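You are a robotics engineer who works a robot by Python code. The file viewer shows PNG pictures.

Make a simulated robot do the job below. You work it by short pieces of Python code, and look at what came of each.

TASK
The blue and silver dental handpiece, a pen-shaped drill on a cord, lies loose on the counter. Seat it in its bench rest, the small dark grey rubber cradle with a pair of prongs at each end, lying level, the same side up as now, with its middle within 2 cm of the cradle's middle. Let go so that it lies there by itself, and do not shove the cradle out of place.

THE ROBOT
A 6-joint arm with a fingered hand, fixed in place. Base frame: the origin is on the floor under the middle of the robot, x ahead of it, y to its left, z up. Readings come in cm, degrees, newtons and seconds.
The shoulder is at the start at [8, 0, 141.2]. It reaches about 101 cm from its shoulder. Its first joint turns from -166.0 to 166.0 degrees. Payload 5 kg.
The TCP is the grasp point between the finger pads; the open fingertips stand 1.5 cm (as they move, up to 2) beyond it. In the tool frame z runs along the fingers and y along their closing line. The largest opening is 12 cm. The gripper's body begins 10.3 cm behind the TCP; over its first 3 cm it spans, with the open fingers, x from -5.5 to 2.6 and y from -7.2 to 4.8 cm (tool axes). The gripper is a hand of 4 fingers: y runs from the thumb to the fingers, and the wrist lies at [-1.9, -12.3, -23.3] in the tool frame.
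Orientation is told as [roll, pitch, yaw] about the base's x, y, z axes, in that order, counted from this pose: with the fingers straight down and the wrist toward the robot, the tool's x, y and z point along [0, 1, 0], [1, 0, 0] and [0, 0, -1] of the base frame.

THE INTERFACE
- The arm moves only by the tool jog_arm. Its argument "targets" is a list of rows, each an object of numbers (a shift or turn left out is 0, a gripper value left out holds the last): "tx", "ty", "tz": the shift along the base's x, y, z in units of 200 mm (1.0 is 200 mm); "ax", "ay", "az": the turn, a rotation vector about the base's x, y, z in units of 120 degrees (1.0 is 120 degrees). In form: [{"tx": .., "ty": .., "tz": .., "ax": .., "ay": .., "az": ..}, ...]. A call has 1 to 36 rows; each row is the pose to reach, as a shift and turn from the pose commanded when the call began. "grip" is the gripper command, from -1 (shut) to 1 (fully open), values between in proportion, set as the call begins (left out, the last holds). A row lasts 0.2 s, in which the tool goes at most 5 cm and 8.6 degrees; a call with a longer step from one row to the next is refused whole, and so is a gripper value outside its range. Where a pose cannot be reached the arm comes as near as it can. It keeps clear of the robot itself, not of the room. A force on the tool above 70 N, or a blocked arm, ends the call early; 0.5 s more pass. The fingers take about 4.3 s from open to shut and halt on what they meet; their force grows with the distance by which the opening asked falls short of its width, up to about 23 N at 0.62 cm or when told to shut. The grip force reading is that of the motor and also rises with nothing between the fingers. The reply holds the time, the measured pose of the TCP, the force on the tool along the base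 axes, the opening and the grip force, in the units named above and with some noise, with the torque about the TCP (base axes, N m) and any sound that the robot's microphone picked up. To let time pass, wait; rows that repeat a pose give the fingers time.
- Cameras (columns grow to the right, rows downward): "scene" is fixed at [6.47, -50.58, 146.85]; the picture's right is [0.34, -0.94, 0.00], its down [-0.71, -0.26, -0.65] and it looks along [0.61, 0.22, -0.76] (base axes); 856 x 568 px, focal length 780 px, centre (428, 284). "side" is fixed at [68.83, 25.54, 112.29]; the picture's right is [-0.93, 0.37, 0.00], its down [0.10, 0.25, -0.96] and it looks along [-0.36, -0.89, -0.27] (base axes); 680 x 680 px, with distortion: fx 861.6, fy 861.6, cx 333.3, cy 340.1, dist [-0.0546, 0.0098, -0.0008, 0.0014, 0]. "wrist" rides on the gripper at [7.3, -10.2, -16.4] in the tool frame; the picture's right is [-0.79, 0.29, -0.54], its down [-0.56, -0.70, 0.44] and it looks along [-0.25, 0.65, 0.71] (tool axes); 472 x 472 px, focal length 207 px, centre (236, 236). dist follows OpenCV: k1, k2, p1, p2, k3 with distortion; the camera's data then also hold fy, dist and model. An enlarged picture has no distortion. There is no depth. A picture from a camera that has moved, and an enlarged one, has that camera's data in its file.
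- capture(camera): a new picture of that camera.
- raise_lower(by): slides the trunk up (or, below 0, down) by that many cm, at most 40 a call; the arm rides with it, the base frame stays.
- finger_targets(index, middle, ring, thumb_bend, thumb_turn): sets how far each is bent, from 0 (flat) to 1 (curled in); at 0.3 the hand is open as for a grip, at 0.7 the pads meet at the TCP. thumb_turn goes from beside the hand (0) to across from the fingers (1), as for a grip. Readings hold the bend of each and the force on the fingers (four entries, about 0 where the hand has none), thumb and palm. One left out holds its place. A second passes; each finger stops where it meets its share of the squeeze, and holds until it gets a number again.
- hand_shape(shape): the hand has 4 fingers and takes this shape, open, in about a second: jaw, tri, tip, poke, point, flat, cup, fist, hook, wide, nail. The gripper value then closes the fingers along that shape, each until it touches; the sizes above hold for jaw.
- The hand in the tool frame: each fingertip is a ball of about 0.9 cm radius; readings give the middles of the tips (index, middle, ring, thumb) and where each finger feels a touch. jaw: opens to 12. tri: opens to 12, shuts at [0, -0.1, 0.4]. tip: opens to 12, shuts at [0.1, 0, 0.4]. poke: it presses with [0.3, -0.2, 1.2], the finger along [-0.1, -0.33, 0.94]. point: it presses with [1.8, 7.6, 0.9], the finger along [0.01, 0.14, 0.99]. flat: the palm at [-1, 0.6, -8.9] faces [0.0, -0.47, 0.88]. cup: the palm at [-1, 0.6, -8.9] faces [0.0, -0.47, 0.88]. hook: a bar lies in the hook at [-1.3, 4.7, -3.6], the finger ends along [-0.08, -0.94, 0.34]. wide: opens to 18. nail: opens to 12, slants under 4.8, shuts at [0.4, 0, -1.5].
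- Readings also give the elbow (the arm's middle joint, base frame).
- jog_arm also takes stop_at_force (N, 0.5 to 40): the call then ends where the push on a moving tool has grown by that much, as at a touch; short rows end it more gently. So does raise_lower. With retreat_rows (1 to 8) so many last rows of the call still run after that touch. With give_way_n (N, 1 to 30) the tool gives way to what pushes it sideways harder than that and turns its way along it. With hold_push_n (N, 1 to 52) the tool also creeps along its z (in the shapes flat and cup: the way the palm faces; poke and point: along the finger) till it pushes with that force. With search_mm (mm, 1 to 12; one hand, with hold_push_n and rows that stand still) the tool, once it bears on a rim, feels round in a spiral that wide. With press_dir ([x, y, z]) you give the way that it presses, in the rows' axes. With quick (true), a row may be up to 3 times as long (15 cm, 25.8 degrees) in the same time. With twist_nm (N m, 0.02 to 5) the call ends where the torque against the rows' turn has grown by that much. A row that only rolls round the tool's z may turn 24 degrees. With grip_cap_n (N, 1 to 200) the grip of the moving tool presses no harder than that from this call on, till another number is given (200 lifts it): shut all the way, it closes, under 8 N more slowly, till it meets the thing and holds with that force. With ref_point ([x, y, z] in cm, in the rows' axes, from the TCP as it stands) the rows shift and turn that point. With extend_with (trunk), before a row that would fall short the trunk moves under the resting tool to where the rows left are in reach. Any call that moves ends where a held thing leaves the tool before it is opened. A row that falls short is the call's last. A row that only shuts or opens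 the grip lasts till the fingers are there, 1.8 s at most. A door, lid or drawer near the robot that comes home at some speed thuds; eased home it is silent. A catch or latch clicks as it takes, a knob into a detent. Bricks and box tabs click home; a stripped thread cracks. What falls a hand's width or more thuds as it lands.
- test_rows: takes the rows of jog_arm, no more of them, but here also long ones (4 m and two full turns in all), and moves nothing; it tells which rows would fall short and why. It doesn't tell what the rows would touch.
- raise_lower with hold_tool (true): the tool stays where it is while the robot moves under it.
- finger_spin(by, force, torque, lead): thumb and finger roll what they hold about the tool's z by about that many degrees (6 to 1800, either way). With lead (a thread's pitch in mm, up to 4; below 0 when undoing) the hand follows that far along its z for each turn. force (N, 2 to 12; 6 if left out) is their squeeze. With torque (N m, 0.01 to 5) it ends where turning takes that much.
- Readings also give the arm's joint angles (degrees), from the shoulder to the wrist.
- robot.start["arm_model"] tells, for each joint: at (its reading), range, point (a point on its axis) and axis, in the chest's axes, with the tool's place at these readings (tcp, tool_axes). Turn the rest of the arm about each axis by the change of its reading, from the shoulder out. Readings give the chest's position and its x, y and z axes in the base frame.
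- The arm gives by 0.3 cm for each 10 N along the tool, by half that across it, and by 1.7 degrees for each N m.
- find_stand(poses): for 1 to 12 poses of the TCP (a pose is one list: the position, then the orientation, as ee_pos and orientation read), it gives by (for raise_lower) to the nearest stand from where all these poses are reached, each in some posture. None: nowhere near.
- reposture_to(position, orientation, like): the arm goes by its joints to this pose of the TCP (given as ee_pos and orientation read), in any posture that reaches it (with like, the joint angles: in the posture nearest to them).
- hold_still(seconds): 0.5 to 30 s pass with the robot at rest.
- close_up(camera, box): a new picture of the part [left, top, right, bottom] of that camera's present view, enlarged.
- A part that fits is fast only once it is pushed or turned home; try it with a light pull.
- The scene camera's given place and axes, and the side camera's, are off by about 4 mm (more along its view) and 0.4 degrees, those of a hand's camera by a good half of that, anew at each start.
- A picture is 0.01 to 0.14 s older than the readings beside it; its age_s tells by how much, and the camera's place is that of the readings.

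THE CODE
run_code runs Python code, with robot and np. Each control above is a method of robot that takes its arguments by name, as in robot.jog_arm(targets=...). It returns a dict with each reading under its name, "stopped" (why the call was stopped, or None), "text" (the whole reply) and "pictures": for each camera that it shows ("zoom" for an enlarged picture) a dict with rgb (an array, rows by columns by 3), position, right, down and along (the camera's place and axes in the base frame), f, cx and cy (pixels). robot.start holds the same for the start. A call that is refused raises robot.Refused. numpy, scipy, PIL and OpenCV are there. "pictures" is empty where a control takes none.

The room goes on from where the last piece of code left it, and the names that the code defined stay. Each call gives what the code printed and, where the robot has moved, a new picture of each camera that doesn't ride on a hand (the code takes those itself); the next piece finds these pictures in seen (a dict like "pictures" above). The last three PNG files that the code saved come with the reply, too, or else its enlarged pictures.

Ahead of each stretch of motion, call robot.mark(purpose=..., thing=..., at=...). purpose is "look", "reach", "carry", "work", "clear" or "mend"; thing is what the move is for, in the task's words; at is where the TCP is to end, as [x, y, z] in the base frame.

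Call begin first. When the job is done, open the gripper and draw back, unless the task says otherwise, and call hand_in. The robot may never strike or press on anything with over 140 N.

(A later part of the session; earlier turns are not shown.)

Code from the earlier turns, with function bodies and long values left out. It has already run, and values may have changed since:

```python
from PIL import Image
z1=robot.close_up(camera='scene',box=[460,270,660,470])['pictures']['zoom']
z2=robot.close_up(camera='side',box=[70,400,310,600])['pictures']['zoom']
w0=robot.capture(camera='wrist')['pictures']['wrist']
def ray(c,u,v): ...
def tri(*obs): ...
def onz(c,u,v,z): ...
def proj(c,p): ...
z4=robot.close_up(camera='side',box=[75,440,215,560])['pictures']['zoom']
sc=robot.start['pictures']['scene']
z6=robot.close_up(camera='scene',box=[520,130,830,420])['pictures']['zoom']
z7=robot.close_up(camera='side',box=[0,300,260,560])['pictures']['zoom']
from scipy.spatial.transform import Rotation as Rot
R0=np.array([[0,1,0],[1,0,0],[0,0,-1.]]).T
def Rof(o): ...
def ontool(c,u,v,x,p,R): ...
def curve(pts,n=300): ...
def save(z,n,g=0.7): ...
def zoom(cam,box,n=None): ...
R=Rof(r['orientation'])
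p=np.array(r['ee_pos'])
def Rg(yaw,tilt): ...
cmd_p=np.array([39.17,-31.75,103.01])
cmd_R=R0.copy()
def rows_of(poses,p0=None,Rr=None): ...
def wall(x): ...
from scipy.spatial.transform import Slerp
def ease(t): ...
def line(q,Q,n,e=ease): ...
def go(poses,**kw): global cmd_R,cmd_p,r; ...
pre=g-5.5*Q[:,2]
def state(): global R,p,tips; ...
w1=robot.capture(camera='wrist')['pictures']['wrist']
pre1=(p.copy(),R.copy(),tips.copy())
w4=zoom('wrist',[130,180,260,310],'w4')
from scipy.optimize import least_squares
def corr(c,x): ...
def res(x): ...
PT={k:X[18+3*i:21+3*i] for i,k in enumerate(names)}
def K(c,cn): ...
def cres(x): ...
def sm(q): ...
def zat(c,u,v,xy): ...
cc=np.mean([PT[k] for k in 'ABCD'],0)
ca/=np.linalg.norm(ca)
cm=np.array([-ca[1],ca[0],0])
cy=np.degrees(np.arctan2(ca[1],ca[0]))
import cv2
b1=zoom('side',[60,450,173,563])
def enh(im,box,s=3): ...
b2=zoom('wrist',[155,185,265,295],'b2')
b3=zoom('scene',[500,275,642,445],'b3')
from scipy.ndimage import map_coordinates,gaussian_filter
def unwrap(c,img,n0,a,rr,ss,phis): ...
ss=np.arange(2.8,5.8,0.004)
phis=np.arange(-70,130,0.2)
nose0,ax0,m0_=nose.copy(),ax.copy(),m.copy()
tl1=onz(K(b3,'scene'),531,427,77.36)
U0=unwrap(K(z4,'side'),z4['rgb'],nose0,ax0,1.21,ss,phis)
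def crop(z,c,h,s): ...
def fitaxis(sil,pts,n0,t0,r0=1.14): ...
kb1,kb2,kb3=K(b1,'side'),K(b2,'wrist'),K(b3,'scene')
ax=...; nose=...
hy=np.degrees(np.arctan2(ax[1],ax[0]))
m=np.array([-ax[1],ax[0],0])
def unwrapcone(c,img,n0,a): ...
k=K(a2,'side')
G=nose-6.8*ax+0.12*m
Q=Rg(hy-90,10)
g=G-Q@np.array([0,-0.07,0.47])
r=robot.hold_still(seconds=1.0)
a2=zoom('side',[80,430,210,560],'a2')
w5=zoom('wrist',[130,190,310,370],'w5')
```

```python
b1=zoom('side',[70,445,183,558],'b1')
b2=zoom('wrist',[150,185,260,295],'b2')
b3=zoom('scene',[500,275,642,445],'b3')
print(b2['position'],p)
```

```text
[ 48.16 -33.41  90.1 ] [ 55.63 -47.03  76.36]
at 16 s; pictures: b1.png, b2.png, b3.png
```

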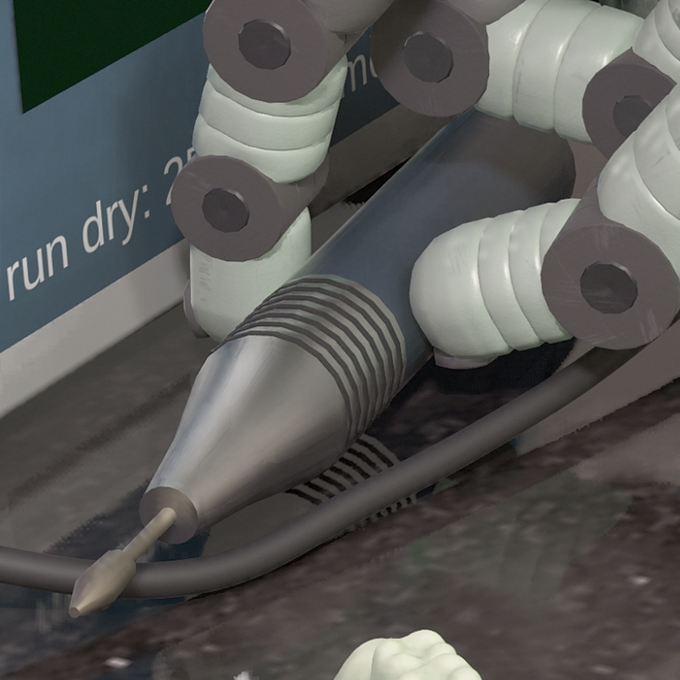

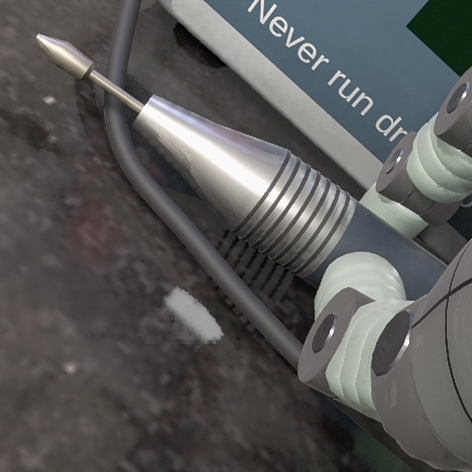

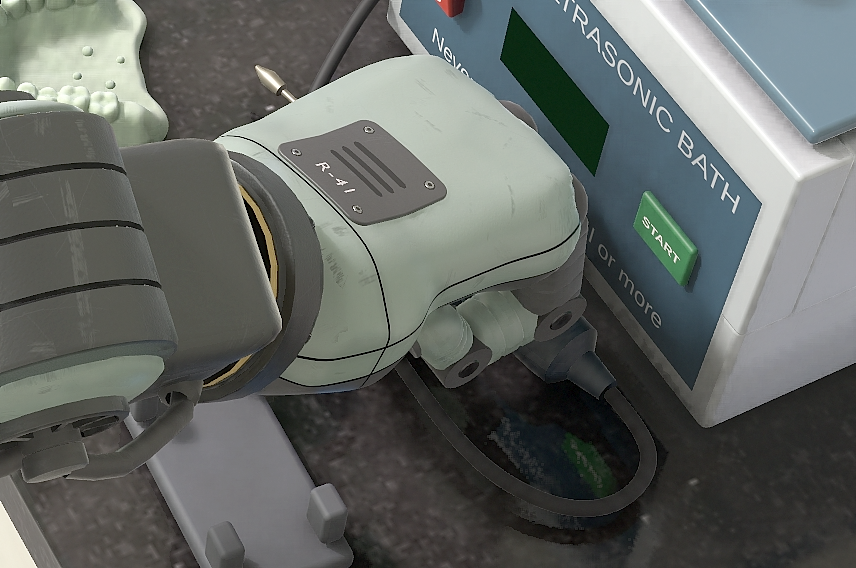

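```python
camT=pre1[1].T@(w1['position']-pre1[0]);camM=pre1[1].T@np.array([w1['right'],w1['down'],w1['along']]).T
def toolfromcam(c):
    Rr=np.array([c['right'],c['down'],c['along']]).T@camM.T
    return c['position']-Rr@camT,Rr
print(camT,toolfromcam(w0)[0],toolfromcam(b2)[0])
kb1,kb2,kb3=K(b1,'side'),K(b2,'wrist'),K(b3,'scene')
print('static check',proj(kb2,PT['dispBL']),(406,32),proj(K(w5,'wrist'),PT['A']),proj(K(w5,'wrist'),PT['B']))
print(tri((kb1,75,611),(kb3,257,67)),tri((kb1,75,611),(kb2,38,36)))
nose,ax=fitaxis([(kb1,(310,262)),(kb1,(445,122)),(kb1,(425,365))],[(kb1,(75,611),-2.75),(kb1,(168,514),0),(kb2,(38,36),-2.75),(kb2,(142,110),0),(kb3,(608,390),13.8),(kb3,(257,67),-2.75)],nose0,nose0-13.8*ax0)
hy=np.degrees(np.arctan2(ax[1],ax[0]));m=np.array([-ax[1],ax[0],0])
pn,Rn=toolfromcam(b2)
for t_ in r['fingertips'][::3]+r['touch'][::3]: print(sm(pn+Rn@np.array(t_)),wall(pn+Rn@np.array(t_)))
def facets(c,img,n0,a,name='u0'):
    U1=unwrap(c,img,n0,a,1.21,ss,phis)
    # phase of ring pattern along s for each angle
    sel=(ss>3.3)&(ss<5.35);w=np.hanning(sel.sum())[:,None]
    V=U1[sel]/U1[sel].mean(0)-1
    ph=np.unwrap(np.angle((V*w*np.exp(-2j*np.pi*ss[sel]/0.296)[:,None]).sum(0)))
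    sh=-ph*0.296/2/np.pi;hp=sh-gaussian_filter(sh,50)
    k=(phis>0)&(phis<72)
    z=(hp[k]*np.exp(2j*np.pi*phis[k]/18)).mean()
    print('facet corner at',round(np.degrees(np.angle(z))/20,1),'mod 18, amp',round(abs(z)*1e4,1))
    im=np.vstack([U0[::2]/U0.max(),U1[::2]/U1.max()])
    im=cv2.cvtColor((255*np.clip(im,0,1)**0.6).astype('uint8'),cv2.COLOR_GRAY2RGB)
    for a_ in range(-54,130,18):
        x=int((a_+70)/0.2)
        for y in (0,365,735): cv2.line(im,(x,y),(x,y+15),(255,0,0),1)
    Image.fromarray(im).save(name+'.png')
facets(K(z4,'side'),z4['rgb'],nose0,ax0)
facets(kb1,b1['rgb'],nose,ax)
```

```text
[  7.24 -10.25 -16.2 ] [ 39.24 -31.59 103.19] [ 55.66 -47.05  76.76]
static check [406.02  28.28] (406, 32) [230.07 307.29] [166.94 412.96]
(array([ 64.4 , -40.43,  77.29]), [0.020913313188525535, 0.020913313188559896]) (array([ 64.42, -40.37,  77.34]), [0.002005556770242934, 0.002005556770233049])
fit res [ 0.    0.08  0.09  0.01  0.    0.01  0.02  0.03  0.05  0.   -0.01 -0.
 -0.03 -0.01 -0.03] nose [ 62.89 -42.7   77.32] yaw 56.60825672229773 pitch -0.25962496596654017
[ 6.68 -1.92 77.59] 1.6176054161304358
[ 6.3   2.08 78.26] 5.608545867708068
[ 6.61 -1.17 77.73] 2.359884088005506
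[ 6.56  1.24 77.66] 4.7294720522304825
facet corner at -0.1 mod 18, amp 41.2
facet corner at 4.8 mod 18, amp 40.4
at 16 s; pictures: u0.png
```

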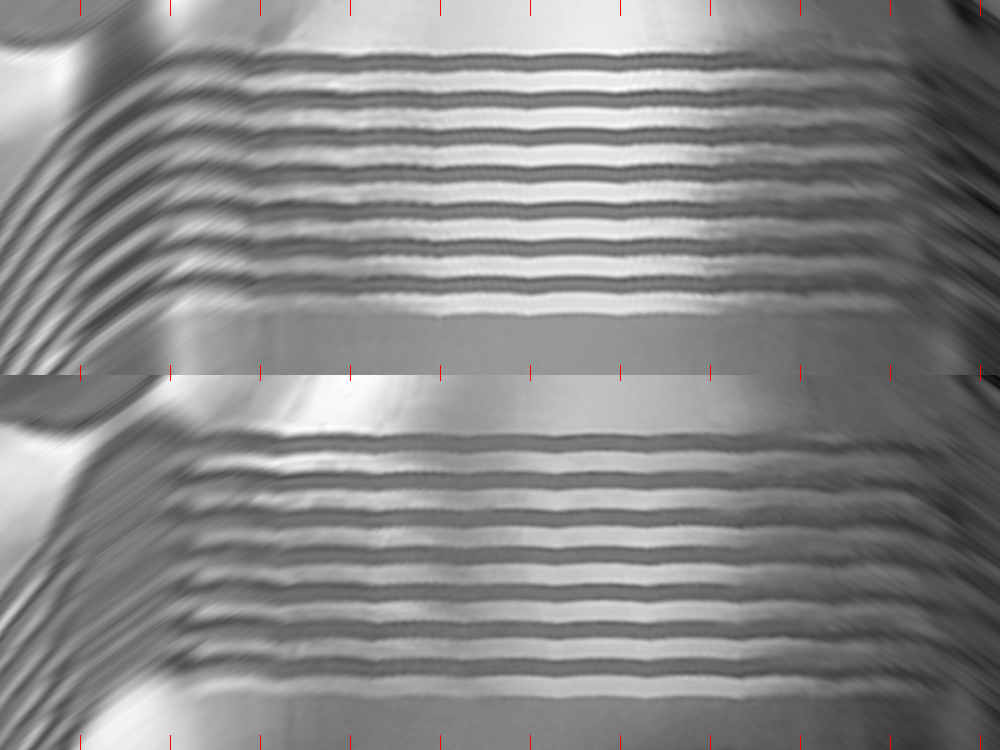

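```python
Gn=nose-6.5*ax
objT=(cmd_R.T@(Gn-cmd_p),cmd_R.T@ax)
Qc=Rot.from_euler('z',cy-hy,degrees=True).as_matrix()@cmd_R
gc=np.array([cc[0],cc[1],78.1])-Qc@objT[0];print(gc)
robot.mark(purpose='carry',thing='dental handpiece',at=[float(v) for v in gc])
path=[(cmd_p+np.array([0,0,z_])+m*l_,cmd_R) for z_,l_ in [(0.15,0),(0.5,0.1),(1.0,0.45),(1.4,0.95),(1.6,1.3)]]
go(path);state()
b1=zoom('side',[85,430,198,543],'b1')
b2=zoom('wrist',[150,185,260,295],'b2')
b3=zoom('scene',[490,275,632,445],'b3')
```

```text
[ 45.72 -41.95  77.39]
t: 16.8
ee_pos: [54.55, -46.35, 78.16]
orientation: [-0.2, -13.3, -33.3]
ft_force: [-0.1, 0.3, -1.5]
torque: [-0.01, 0.07, 0.0]
finger_gap: 2.47
grasp_force: 4.8
shape: fingers
bend: [0.39, 0.93, 0.95, 0.94, 0.93]
finger forces: [4.6, 0.0, 0.0, 0.1, 5.4, 0.0]
fingertips: [[1.0, 5.63, 0.43], [-1.22, -0.38, -5.67], [-3.3, -0.75, -6.46], [1.3, 1.87, -1.09]]
touch: [[1.09, 4.88, 0.17], -, -, [1.04, 2.57, -0.28]]
joint angles: [51.0, 17.0, 0.0, 70.5, 21.0, -40.4, -27.9]
elbow: [17.42, -12.18, 103.2]
joints allow a turn about the tool's z of: [120.0, -70.0]
trunk travel left (down, up): [-69.1, 14.9]
chest position: [-0.03, -0.01, 141.24]
chest axes: [[1.0, 0.0, -0.0001], [0.0, 1.0, 0.0002], [0.0001, -0.0002, 1.0]]
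stopped: None cmd [ 54.57 -46.54  78.24]
at 17 s; pictures: scene, side, b1.png, b2.png, b3.png
```

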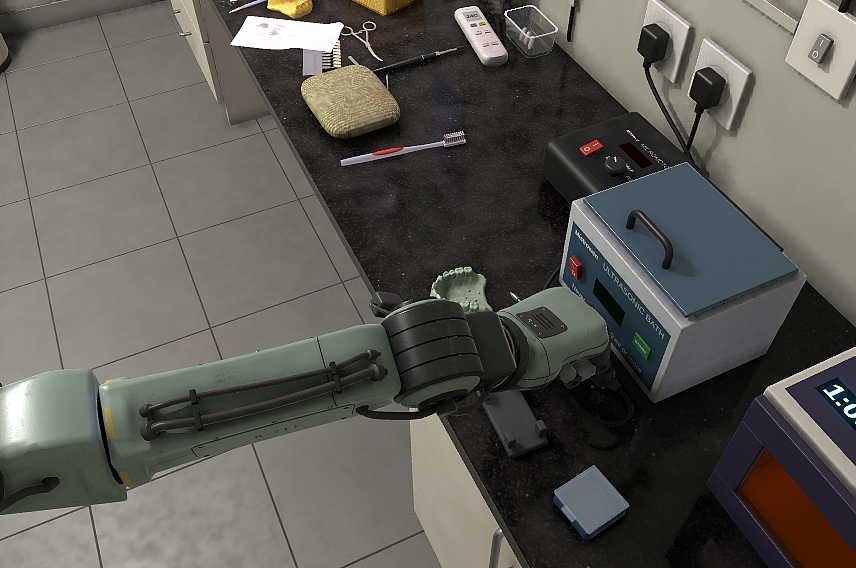

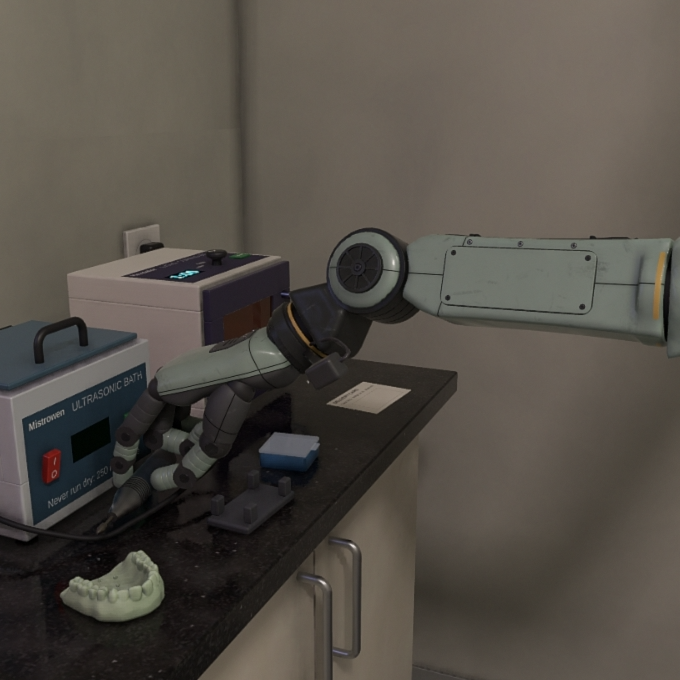

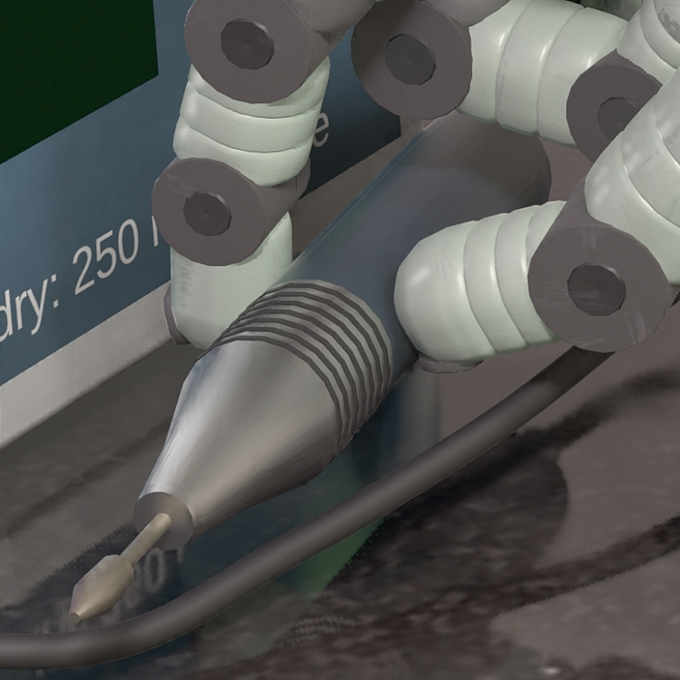

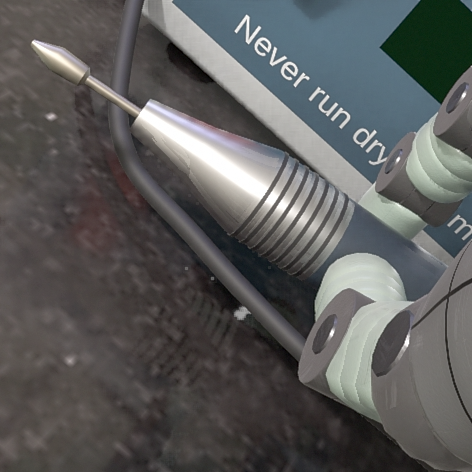

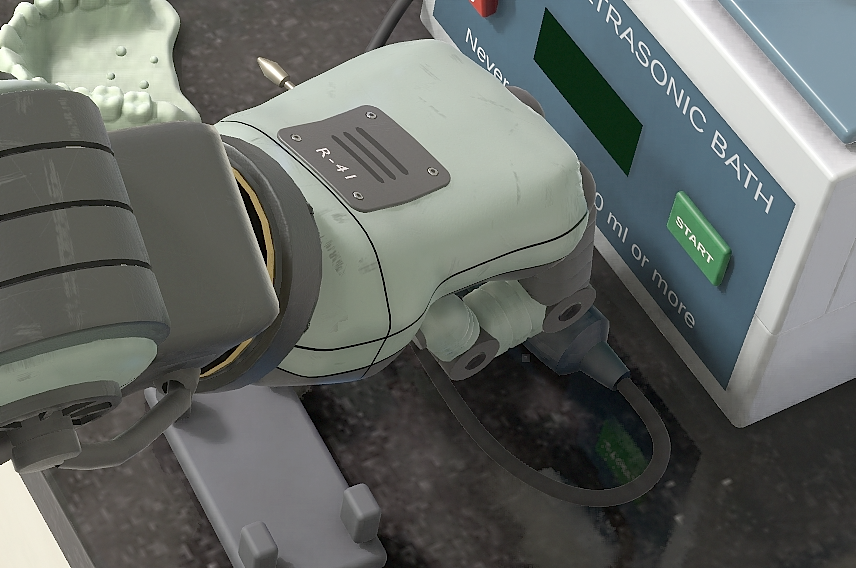

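```python
kb1,kb2,kb3=K(b1,'side'),K(b2,'wrist'),K(b3,'scene')
nose,ax=fitaxis([(kb1,(292,265)),(kb1,(420,135)),(kb1,(403,373))],[(kb1,(76,617),-2.75),(kb1,(163,520),0),(kb2,(33,42),-2.75),(kb2,(139,114),0),(kb3,(621,381),13.8),(kb3,(259,59),-2.75)],nose+1.3*m+[0,0,1.6],nose-13.8*ax+1.3*m+[0,0,1.6])
hy=np.degrees(np.arctan2(ax[1],ax[0]));m=np.array([-ax[1],ax[0],0])
facets(kb1,b1['rgb'],nose,ax)
pn,Rn=toolfromcam(b2);print(pn,cmd_p)
for t_ in r['fingertips'][::3]+r['touch'][::3]: print(sm(pn+Rn@np.array(t_)))
b4=zoom('side',[0,420,260,570],'b4')
b5=zoom('wrist',[90,130,350,390],'b5')
```

```text
fit res [ 0.05  0.03  0.02 -0.02 -0.03 -0.03  0.02  0.07  0.12  0.03  0.08 -0.01
 -0.08 -0.06 -0.14] nose [ 61.76 -41.78  78.86] yaw 57.99908275378701 pitch 0.14321069587588967
facet corner at 4.6 mod 18, amp 44.5
[ 54.67 -46.14  78.42] [ 54.57 -46.54  78.24]
[ 6.57 -1.9  79.32]
[ 6.18  2.11 79.92]
[ 6.47 -1.11 79.4 ]
[ 6.46  1.24 79.3 ]
at 17 s; pictures: u0.png, b4.png, b5.png
```

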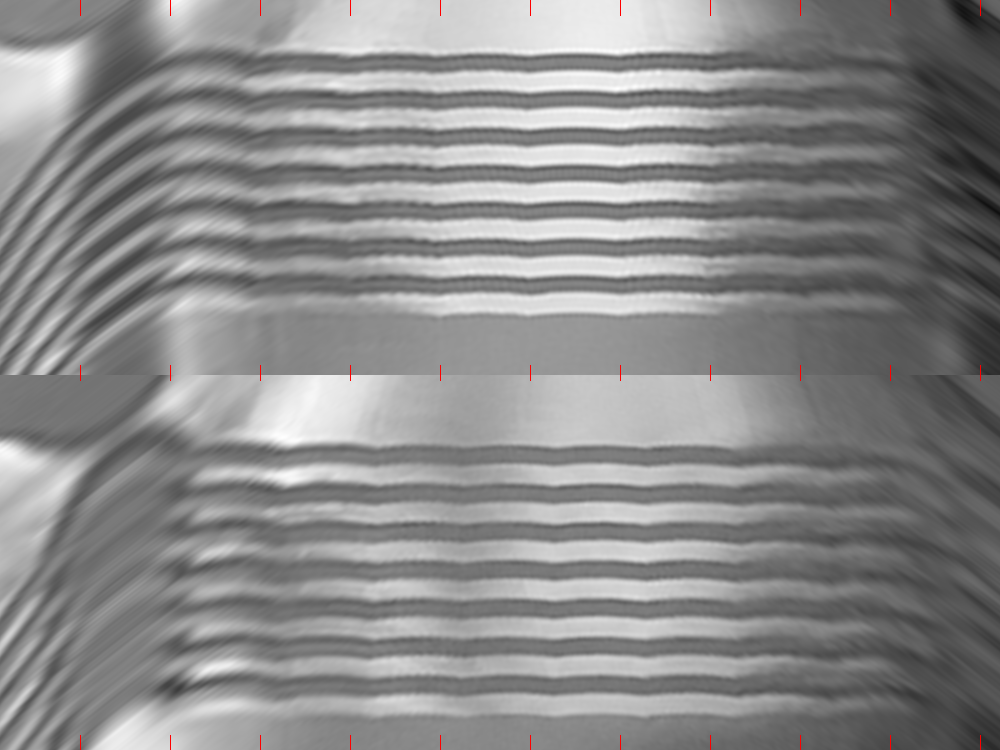

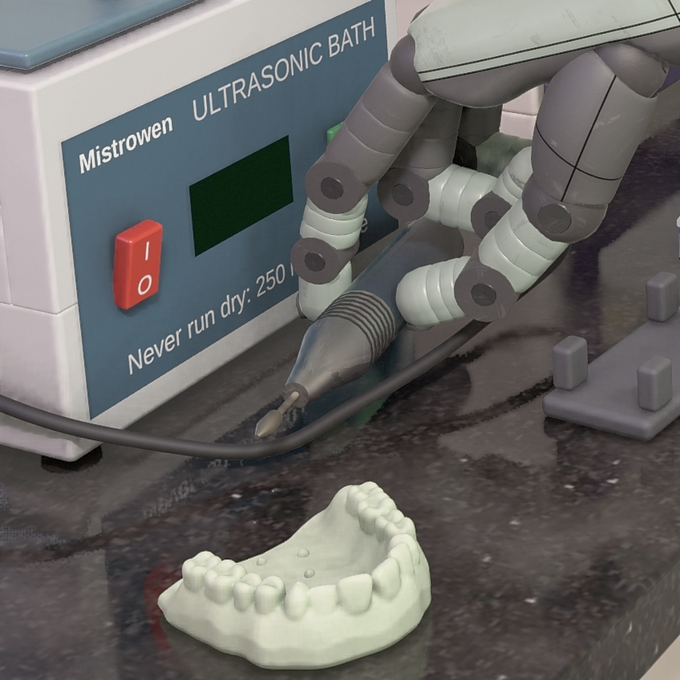

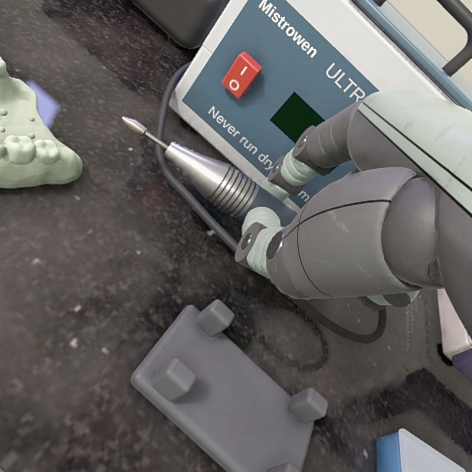

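```python
def cord3d(c1,pts1,c2,pts2,n=14):
    A=curve(pts1,n);Bc=curve(pts2,400);out=[]
    for uv in A:
        o1,d1=ray(c1,*uv);sg=[]
        for q in Bc:
            o2,d2=ray(c2,*q);sg.append((o2-o1)@np.cross(d1,d2))
        idx=np.where(np.diff(np.sign(sg))!=0)[0]
        out.append([tri((c1,*uv),(c2,*Bc[i]))[0] for i in idx])
    return out
for l in cord3d(kb3,[(424,355),(455,405),(492,448),(540,482),(595,497),(640,487),(660,452),(650,415),(624,385)],K(b5,'wrist'),[(302,303),(325,322),(350,335),(370,337),(381,325),(382,310)]):
    print([sm(q)-[0,0,78.85] for q in l])
print('start:')
for q in [(54.61,-48.12,76.3),(53.0,-49.78,76.16),(51.0,-53.53,76.06),(51.09,-54.59,76.21),(52.45,-56.12,76.73)]:
    q=np.array(q)+[-0.26,0.42,0.14];print(np.array([-(q-nose0)@ax0,(q-nose0)@m0_,q[2]-77.35]))
```

```text
[]
[array([11.85,  6.5 ,  3.7 ])]
[array([11.29,  4.5 , -0.31]), array([12.48,  6.29,  2.91])]
[array([12.29,  4.72, -0.2 ]), array([13.07,  5.93,  1.99])]
[]
[]
[]
[array([15.17,  2.92, -2.03]), array([15.57,  3.67, -0.72])]
[array([15.23,  1.09, -4.04]), array([16.28,  3.13, -0.5 ])]
[array([15.08, -0.9 , -5.83]), array([16.7 ,  2.36, -0.28])]
[array([16.59,  1.48,  0.03])]
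[]
[]
[]
start:
[ 8.79  3.96 -0.91]
[11.06  4.39 -1.05]
[15.29  3.99 -1.15]
[16.13  3.33 -1.  ]
[16.66  1.35 -0.48]
at 17 s; pictures: none, as the robot has not moved
```

```python
ks=K(sc,'scene')
print('cast teeth',tri((K(z1,'scene'),183,99),(K(z2,'side'),196,490)))
for uv in [(492,316),(470,321),(445,318),(432,305),(431,293)]: print('cast',onz(ks,*uv,76.5))
for uv in [(594,465),(553,494),(629,505),(588,535)]:
    q=onz(ks,*uv,78.2);print('box',q,(q-cc)@ca,(q-cc)@cm)
Gn=nose-6.4*ax
oT=cmd_R.T@(Gn-cmd_p)
dR=Rot.from_rotvec(-ca*np.radians(9))*Rot.from_euler('z',cy-hy,degrees=True)
Qc=dR.as_matrix()@cmd_R;print(Rot.from_matrix(Qc@R0.T).as_euler('xyz',degrees=True),dR.apply([0,0,1])@cm)
Gh=np.array([cc[0],cc[1],80.4])
n=16;sl=Slerp([0,1],Rot.from_matrix([cmd_R,Qc]));path=[]
P0,P1,P2,P3=Gn,Gn+[0,0,3.6]+0.5*m,Gh+[0,0,2.0],Gh
for i in range(1,n+1):
    t=0.3*i/n+0.7*ease(i/n)
    c_=(1-t)**3*P0+3*(1-t)**2*t*P1+3*(1-t)*t*t*P2+t**3*P3;Qi=sl(min(1,ease(t))).as_matrix()
    path.append((c_-Qi@oT,Qi));print(c_,'bur',c_+9.15*(Qi@cmd_R.T@ax))
print(robot.test_rows(targets=rows_of(path+[(path[-1][0]-[0,0,2.4],Qc)]))['text'])
```

```text
cast teeth (array([ 60.53, -36.04,  78.2 ]), [0.018949585340423812, 0.018949585340435286])
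cast [ 60.97 -38.14  76.5 ]
cast [ 59.45 -35.99  76.5 ]
cast [ 58.91 -33.18  76.5 ]
cast [ 60.22 -31.14  76.5 ]
cast [ 61.89 -30.42  76.5 ]
box [ 45.42 -52.92  78.2 ] -8.792711851274861 -4.4626482646916905
box [ 41.19 -49.93  78.2 ] -9.963846825364373 0.5833338019464986
box [ 42.48 -56.81  78.2 ] -13.579085246255287 -5.418829904371094
box [ 38.38 -53.85  78.2 ] -14.673434416040228 -0.47877311176399184
[  0.25 -22.5  -49.91] 0.1564344650402309
[ 58.31 -47.18  79.13] bur [ 63.17 -39.42  79.15]
[ 58.17 -47.11  79.53] bur [ 63.05 -39.37  79.55]
[ 57.87 -46.99  79.99] bur [ 62.81 -39.29  80.01]
[ 57.37 -46.8   80.48] bur [ 62.42 -39.16  80.48]
[ 56.66 -46.53  80.92] bur [ 61.86 -39.    80.92]
[ 55.75 -46.19  81.3 ] bur [ 61.16 -38.81  81.28]
[ 54.68 -45.79  81.57] bur [ 60.33 -38.59  81.54]
[ 53.54 -45.37  81.72] bur [ 59.44 -38.38  81.69]
[ 52.4  -44.96  81.76] bur [ 58.55 -38.18  81.73]
[ 51.36 -44.58  81.69] bur [ 57.72 -38.01  81.67]
[ 50.49 -44.27  81.52] bur [ 57.03 -37.87  81.52]
[ 49.82 -44.03  81.3 ] bur [ 56.5  -37.77  81.3 ]
[ 49.38 -43.87  81.04] bur [ 56.15 -37.71  81.05]
[ 49.14 -43.78  80.78] bur [ 55.95 -37.67  80.8 ]
[ 49.04 -43.75  80.56] bur [ 55.87 -37.66  80.58]
[ 49.02 -43.74  80.4 ] bur [ 55.86 -37.66  80.42]
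every row is in reach
fingertips at the last pose, as now bent (base frame): [[49.9, -45.5, 78.5], [43.1, -40.9, 81.8], [41.0, -41.7, 82.5], [47.5, -42.2, 78.4]]
at 17 s; pictures: scene, side
```

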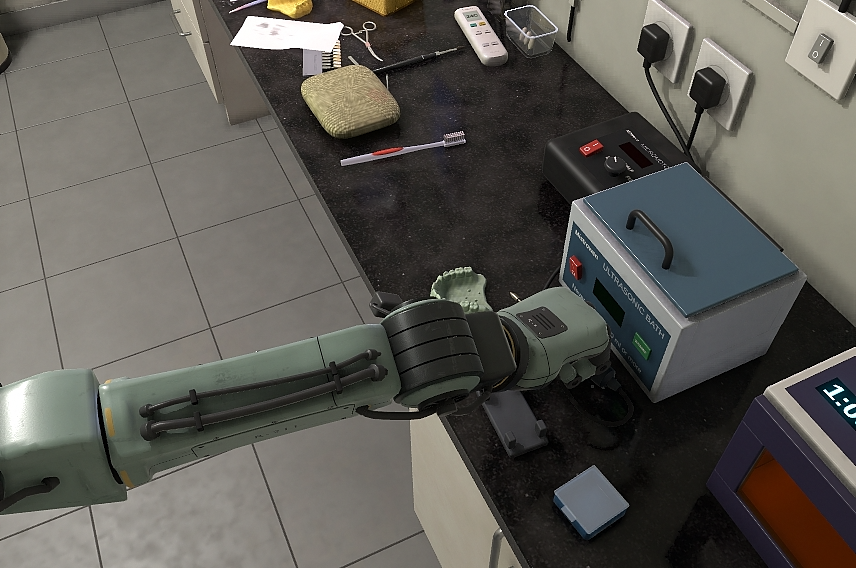

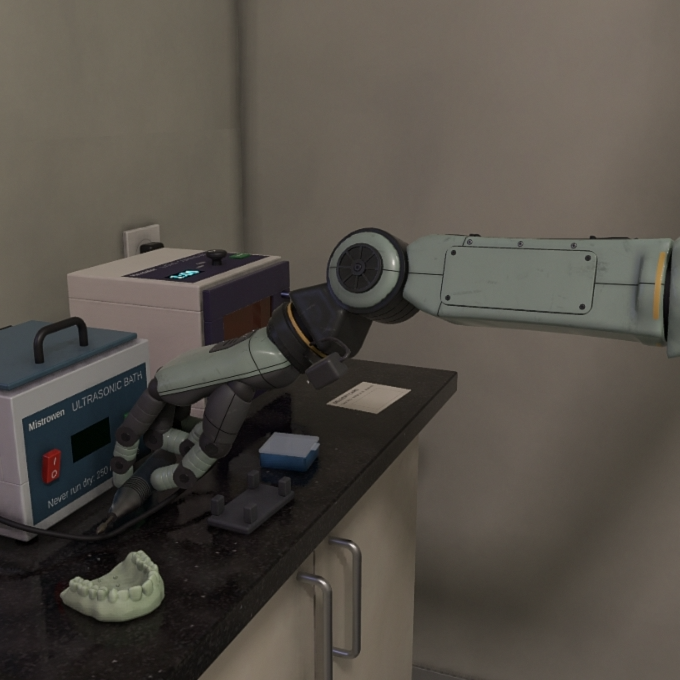

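```python
robot.mark(purpose='carry',thing='dental handpiece',at=[float(v) for v in path[-1][0]-[0,0,2.3]])
ax_pred=Qc@cmd_R.T@ax
go(path);state()
b1=zoom('side',[160,420,300,560],'b1')
b2=zoom('wrist',[150,185,290,325],'b2')
b3=zoom('scene',[430,320,610,490],'b3')
kb1,kb2,kb3=K(b1,'side'),K(b2,'wrist'),K(b3,'scene')
for s_ in (-2.75,0,13.8):
    q=Gh+(6.4-s_)*ax_pred;print(s_,proj(kb1,q),proj(kb2,q),proj(kb3,q))
for k_ in 'ABCD': print(k_,proj(kb1,PT[k_]),proj(kb2,PT[k_]),proj(kb3,PT[k_]))
```

```text
t: 19.3
ee_pos: [47.74, -43.11, 80.67]
orientation: [-0.2, -20.1, -45.6]
ft_force: [-1.1, 0.5, -0.6]
torque: [-0.03, -0.02, 0.02]
finger_gap: 2.36
grasp_force: 0.1
shape: fingers
bend: [0.43, 0.93, 0.95, 0.87, 0.91]
finger forces: [0.1, 0.0, 0.1, 0.0, 0.0, 0.0]
fingertips: [[0.9, 4.9, 0.61], [-1.22, -0.38, -5.67], [-3.3, -0.75, -6.46], [1.56, 1.43, -0.82]]
joint angles: [50.9, 1.8, 0.0, 90.9, 7.6, -36.0, -9.3]
elbow: [11.44, -4.09, 100.37]
joints allow a turn about the tool's z of: [170.0, -170.0]
trunk travel left (down, up): [-69.1, 14.9]
chest position: [-0.06, 0.01, 141.24]
chest axes: [[1.0, 0.0, 0.0001], [0.0, 1.0, 0.0001], [-0.0001, -0.0001, 1.0]]
stopped in row 11: the held thing left the tool; the commanded pose is now the measured one
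stopped: stopped in row 11: the held thing left the tool; the commanded pose is now the measured one cmd [ 47.74 -43.11  80.67]
-2.75 [154.11 432.45] [ 10.22 110.61] [280.29  25.15]
0 [247.77 367.68] [ 92.45 168.4 ] [316.43  90.02]
13.8 [637.39  98.23] [442.68 414.54] [522.63 460.19]
A [280.37 375.98] [167.35 243.24] [407.43 192.26]
B [437.21 411.34] [136.37 308.4 ] [309.96 226.7 ]
C [453.8  252.57] [308.6  340.51] [497.53 349.56]
D [604.44 284.32] [297.62 415.38] [394.63 386.85]
at 19 s; pictures: scene, side, b1.png, b2.png, b3.png
```

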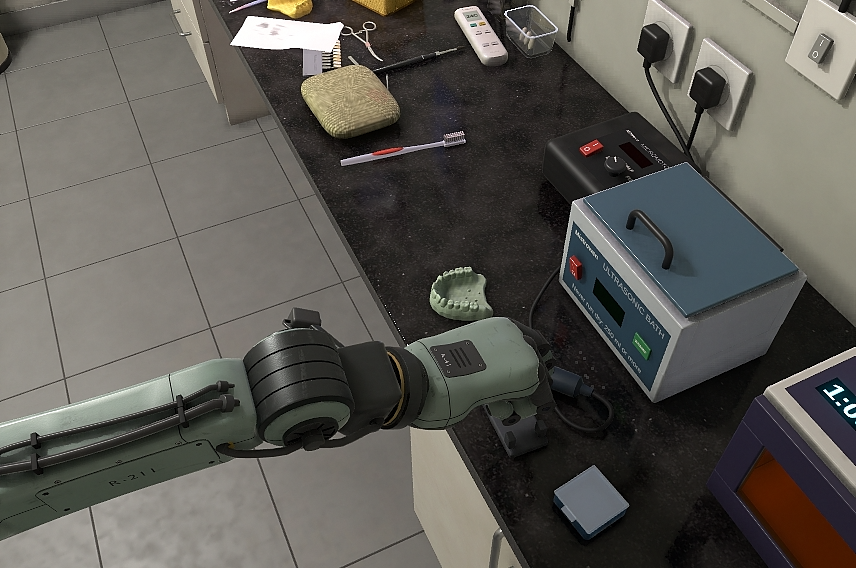

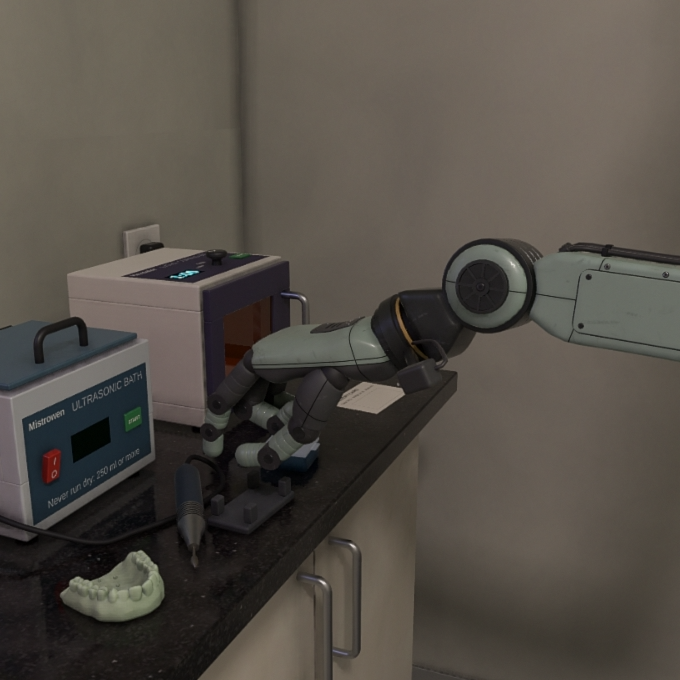

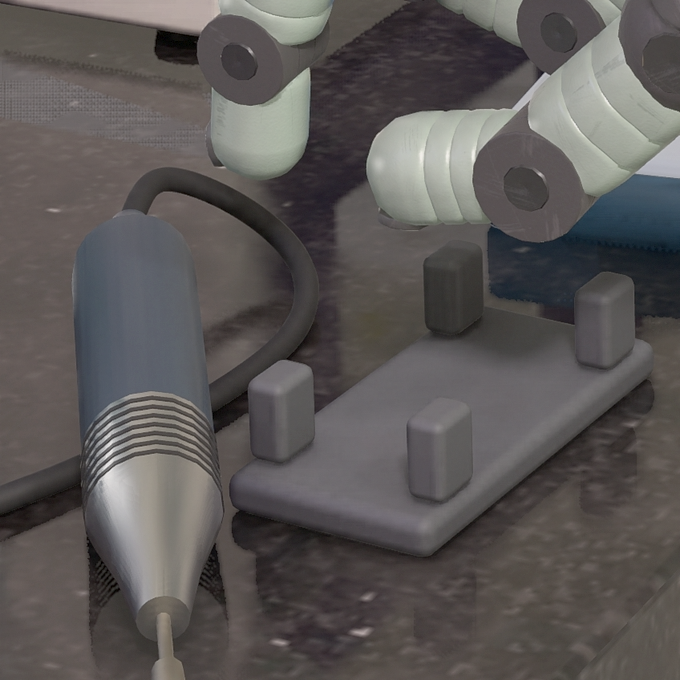

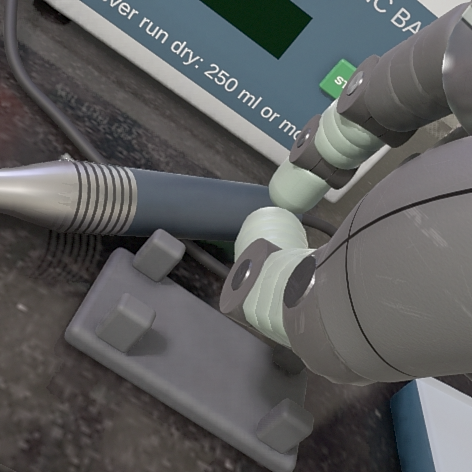

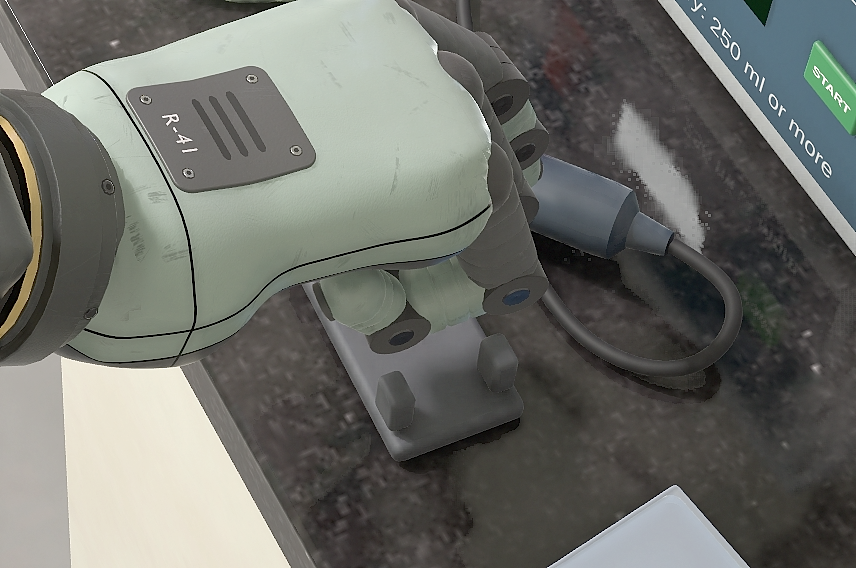

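```python
b1=zoom('side',[135,450,258,573],'b1')
b2=zoom('wrist',[100,170,270,340],'b2')
b3=zoom('scene',[500,330,642,440],'b3')
kb1,kb2,kb3=K(b1,'side'),K(b2,'wrist'),K(b3,'scene')
print(toolfromcam(b2)[0],p)
for k_ in 'ABCD': print(k_,proj(kb1,PT[k_]),proj(kb2,PT[k_]),proj(kb3,PT[k_]))
print(proj(kb2,PT['dispBR']))
```

```text
[ 47.88 -43.    80.94] [ 47.74 -43.11  80.67]
A [456.36 262.34] [276.68 241.95] [132.87 245.53]
B [634.2  302.44] [251.16 295.61] [-17.76 298.77]
C [653.01 122.4 ] [393.   322.05] [272.12 488.64]
D [823.83 158.41] [383.96 383.71] [113.09 546.27]
[367.97  92.45]
at 19 s; pictures: b1.png, b2.png, b3.png
```

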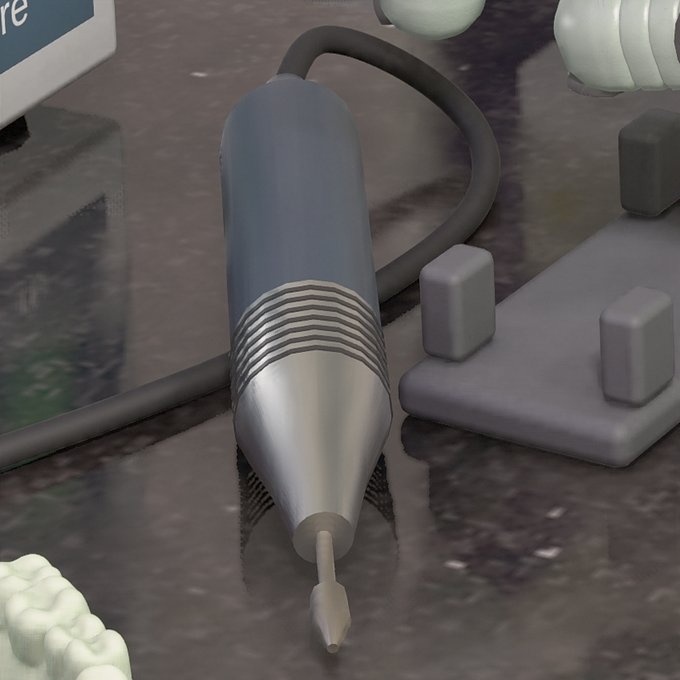

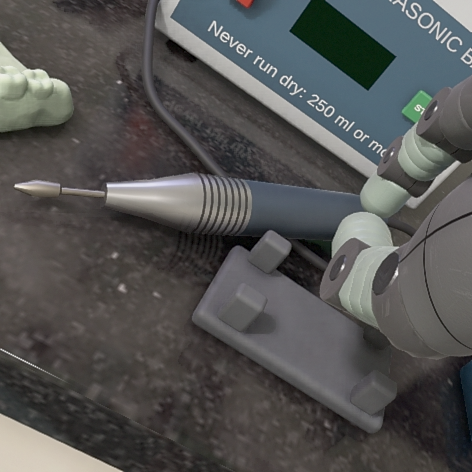

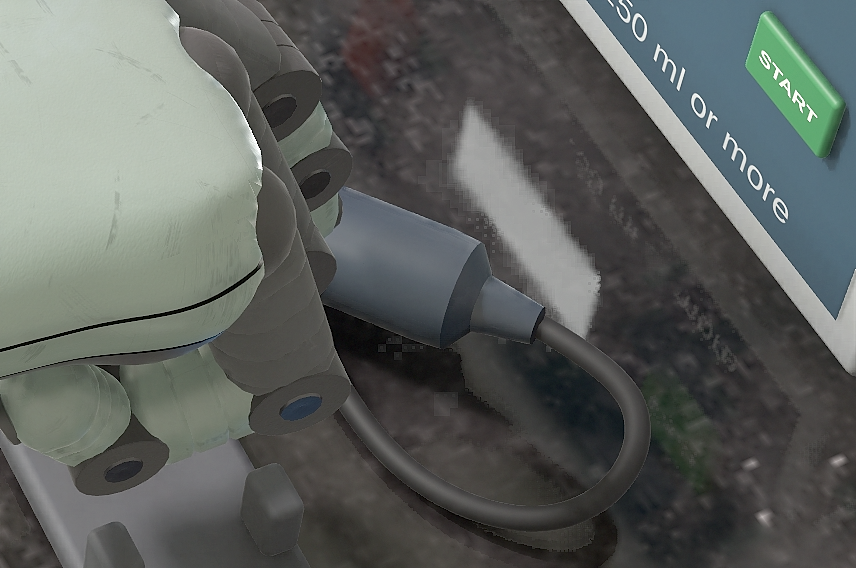

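```python
n_,e=tri((kb1,324,537),(kb2,106,194));t_,e2=tri((kb1,288,84),(kb3,539,326));print(n_,e,t_,e2)
nose,ax=fitaxis([(kb1,(221,165)),(kb1,(228,300)),(kb1,(364,160)),(kb1,(375,265)),(kb3,(350,188)),(kb3,(480,241)),(kb3,(330,305)),(kb3,(438,347)),(kb2,(255,181)),(kb2,(355,195)),(kb2,(310,239))],[(kb1,(332.5,648),-2.75),(kb1,(324,537),0),(kb2,(15,187),-2.75),(kb2,(106,194),0),(kb3,(539,326),13.8)],n_,t_)
hy=np.degrees(np.arctan2(ax[1],ax[0]));m=np.array([-ax[1],ax[0],0])
facets(kb1,b1['rgb'],nose,ax)
for l in cord3d(kb3,[(352,405),(385,450),(440,492),(520,517),(585,508),(628,465),(634,405),(600,363),(545,328)],kb1,[(380,287),(430,255),(470,215),(484,165),(465,115),(420,78),(370,50),(325,40),(298,55),(290,78)]):
    print([sm(q)-[0,0,77.35] for q in l])
print('--')
for l in cord3d(kb2,[(152,10),(148,70),(160,108),(190,142),(220,174)],K(seen['side'],'side'),[(0,518),(40,532),(90,542),(130,532),(176,517)],8):
    print([q for q in l])
print('walls',[round(wall(nose-s_*ax),2) for s_ in (0,4,7,10,12)])
for k_ in 'ABCD': print(k_,sm(PT[k_]))
for a_,b_ in ((4.2,-2.25),(0,-2.25),(-4.2,-2.25)): print('plate',sm(cc+a_*ca+b_*cm))
```

```text
[ 55.9  -37.57  77.07] [0.048683187079490965, 0.048683187079497654] [ 53.33 -51.1   78.35] [0.03565570832331818, 0.03565570832329879]
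fit res [ 0.08  0.07  0.05  0.05  0.01 -0.03  0.06  0.03  0.09  0.04  0.   -0.03
 -0.05 -0.03 -0.02  0.07 -0.   -0.07  0.04 -0.03 -0.04] nose [ 55.9  -37.53  77.06] yaw 79.4131111303246 pitch -5.1138132823768645
facet corner at 4.6 mod 18, amp 97.1
[array([10.9 ,  2.27, -1.13]), array([11.26,  3.22,  0.39])]
[array([11.62,  2.81, -1.03]), array([11.75,  3.16, -0.46])]
[]
[array([12.98,  2.85, -1.74]), array([13.12,  3.26, -1.07])]
[array([13.6 ,  2.39, -2.49]), array([13.92,  3.38, -0.88])]
[array([14.22,  1.77, -3.21]), array([14.7 ,  3.32, -0.69])]
[array([15.43,  3.08, -0.49])]
[array([16.02,  2.64, -0.24])]
[array([16.38,  2.03,  0.11])]
[array([16.43,  1.36,  0.53])]
[array([16.13,  0.73,  0.84])]
[array([15.5 ,  0.35,  0.97]), array([15.42,  0.09,  0.58])]
[array([14.77,  0.4 ,  1.34]), array([14.68,  0.07,  0.84])]
[array([14.12,  0.53,  1.69])]
--
[array([ 67.59, -43.11,  78.25])]
[array([ 66.14, -42.66,  77.58])]
[array([ 64.57, -42.35,  77.02])]
[array([ 62.73, -42.04,  76.84])]
[array([ 60.55, -41.6 ,  77.32])]
[array([ 59.18, -41.9 ,  77.47])]
[array([ 58.45, -42.82,  77.12])]
[array([ 57.25, -43.24,  77.11])]
walls [np.float64(13.43), np.float64(11.18), np.float64(9.49), np.float64(7.8), np.float64(6.68)]
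A [ 6.09  2.43 78.43]
B [ 4.07  5.09 78.45]
C [10.87  6.11 78.43]
D [ 8.8   8.78 78.46]
plate [ 5.52  1.27 78.44]
plate [ 8.83  3.83 78.44]
plate [12.14  6.39 78.44]
at 19 s; pictures: u0.png
```

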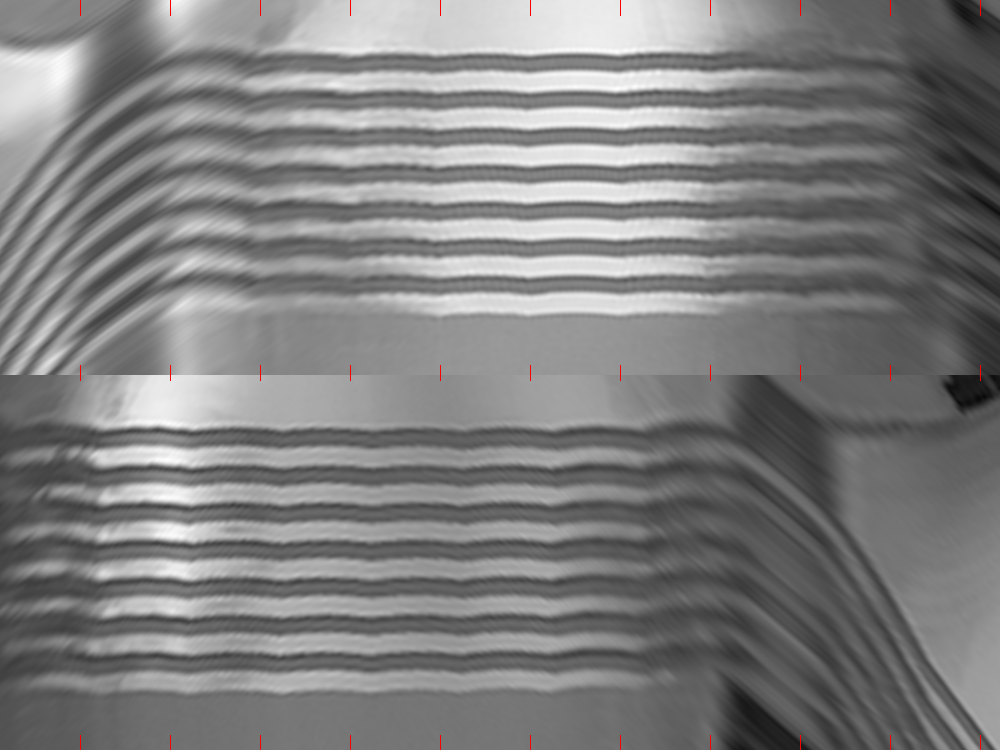

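```python
kw4=K(w4,'wrist')
wpts=[(183,88),(165,102),(145,130),(129,170),(119,220),(114,270),(120,310),(140,340),(180,388),(215,428),(245,463)]
for l in cord3d(K(z6,'scene'),[(277,268),(258,290),(240,322),(228,355)],kw4,wpts,9): print(l)
print('side')
for l in cord3d(K(z7,'side'),[(0,569),(50,588),(120,606),(200,621)],kw4,wpts,9): print(l)
print('box corner',onz(kw4,180,50,76.5),onz(K(w1,'wrist'),115,142,76.5),onz(ks,545,172,76.5))
print('bath',[tri((K(z6,'scene'),*a),(K(z7,'side'),*b))[0] for a,b in [((275,293),(73,628)),((460,533),(408,415))]])
c1=zoom('wrist',[110,110,230,230],'c1')
c2=zoom('scene',[520,20,760,300],'c2')
c3=zoom('side',[0,470,200,600],'c3')
```

```text
[array([ 69.27, -43.91,  78.31])]
[array([ 68.52, -43.56,  78.17])]
[array([ 67.79, -43.28,  77.97])]
[array([ 67.04, -43.06,  77.75])]
[array([ 66.28, -42.89,  77.51])]
[array([ 65.54, -42.76,  77.27])]
[array([ 64.82, -42.68,  76.97])]
[array([ 64.11, -42.63,  76.67])]
[array([ 63.37, -42.62,  76.42])]
side
[array([ 70.56, -44.73,  78.95])]
[array([ 69.87, -44.23,  78.69])]
[array([ 69.18, -43.84,  78.46])]
[array([ 68.47, -43.52,  78.22])]
[array([ 67.74, -43.26,  77.96])]
[array([ 67.01, -43.05,  77.73])]
[array([ 66.26, -42.89,  77.48])]
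[array([ 65.51, -42.77,  77.22])]
[array([ 64.76, -42.65,  76.98])]
box corner [ 78.55 -48.38  76.5 ] [ 87.36 -38.11  76.5 ] [ 87.05 -37.76  76.5 ]
bath [array([ 68.6 , -44.11,  76.78]), array([ 55.39, -57.32,  76.74])]
at 19 s; pictures: c1.png, c2.png, c3.png
```

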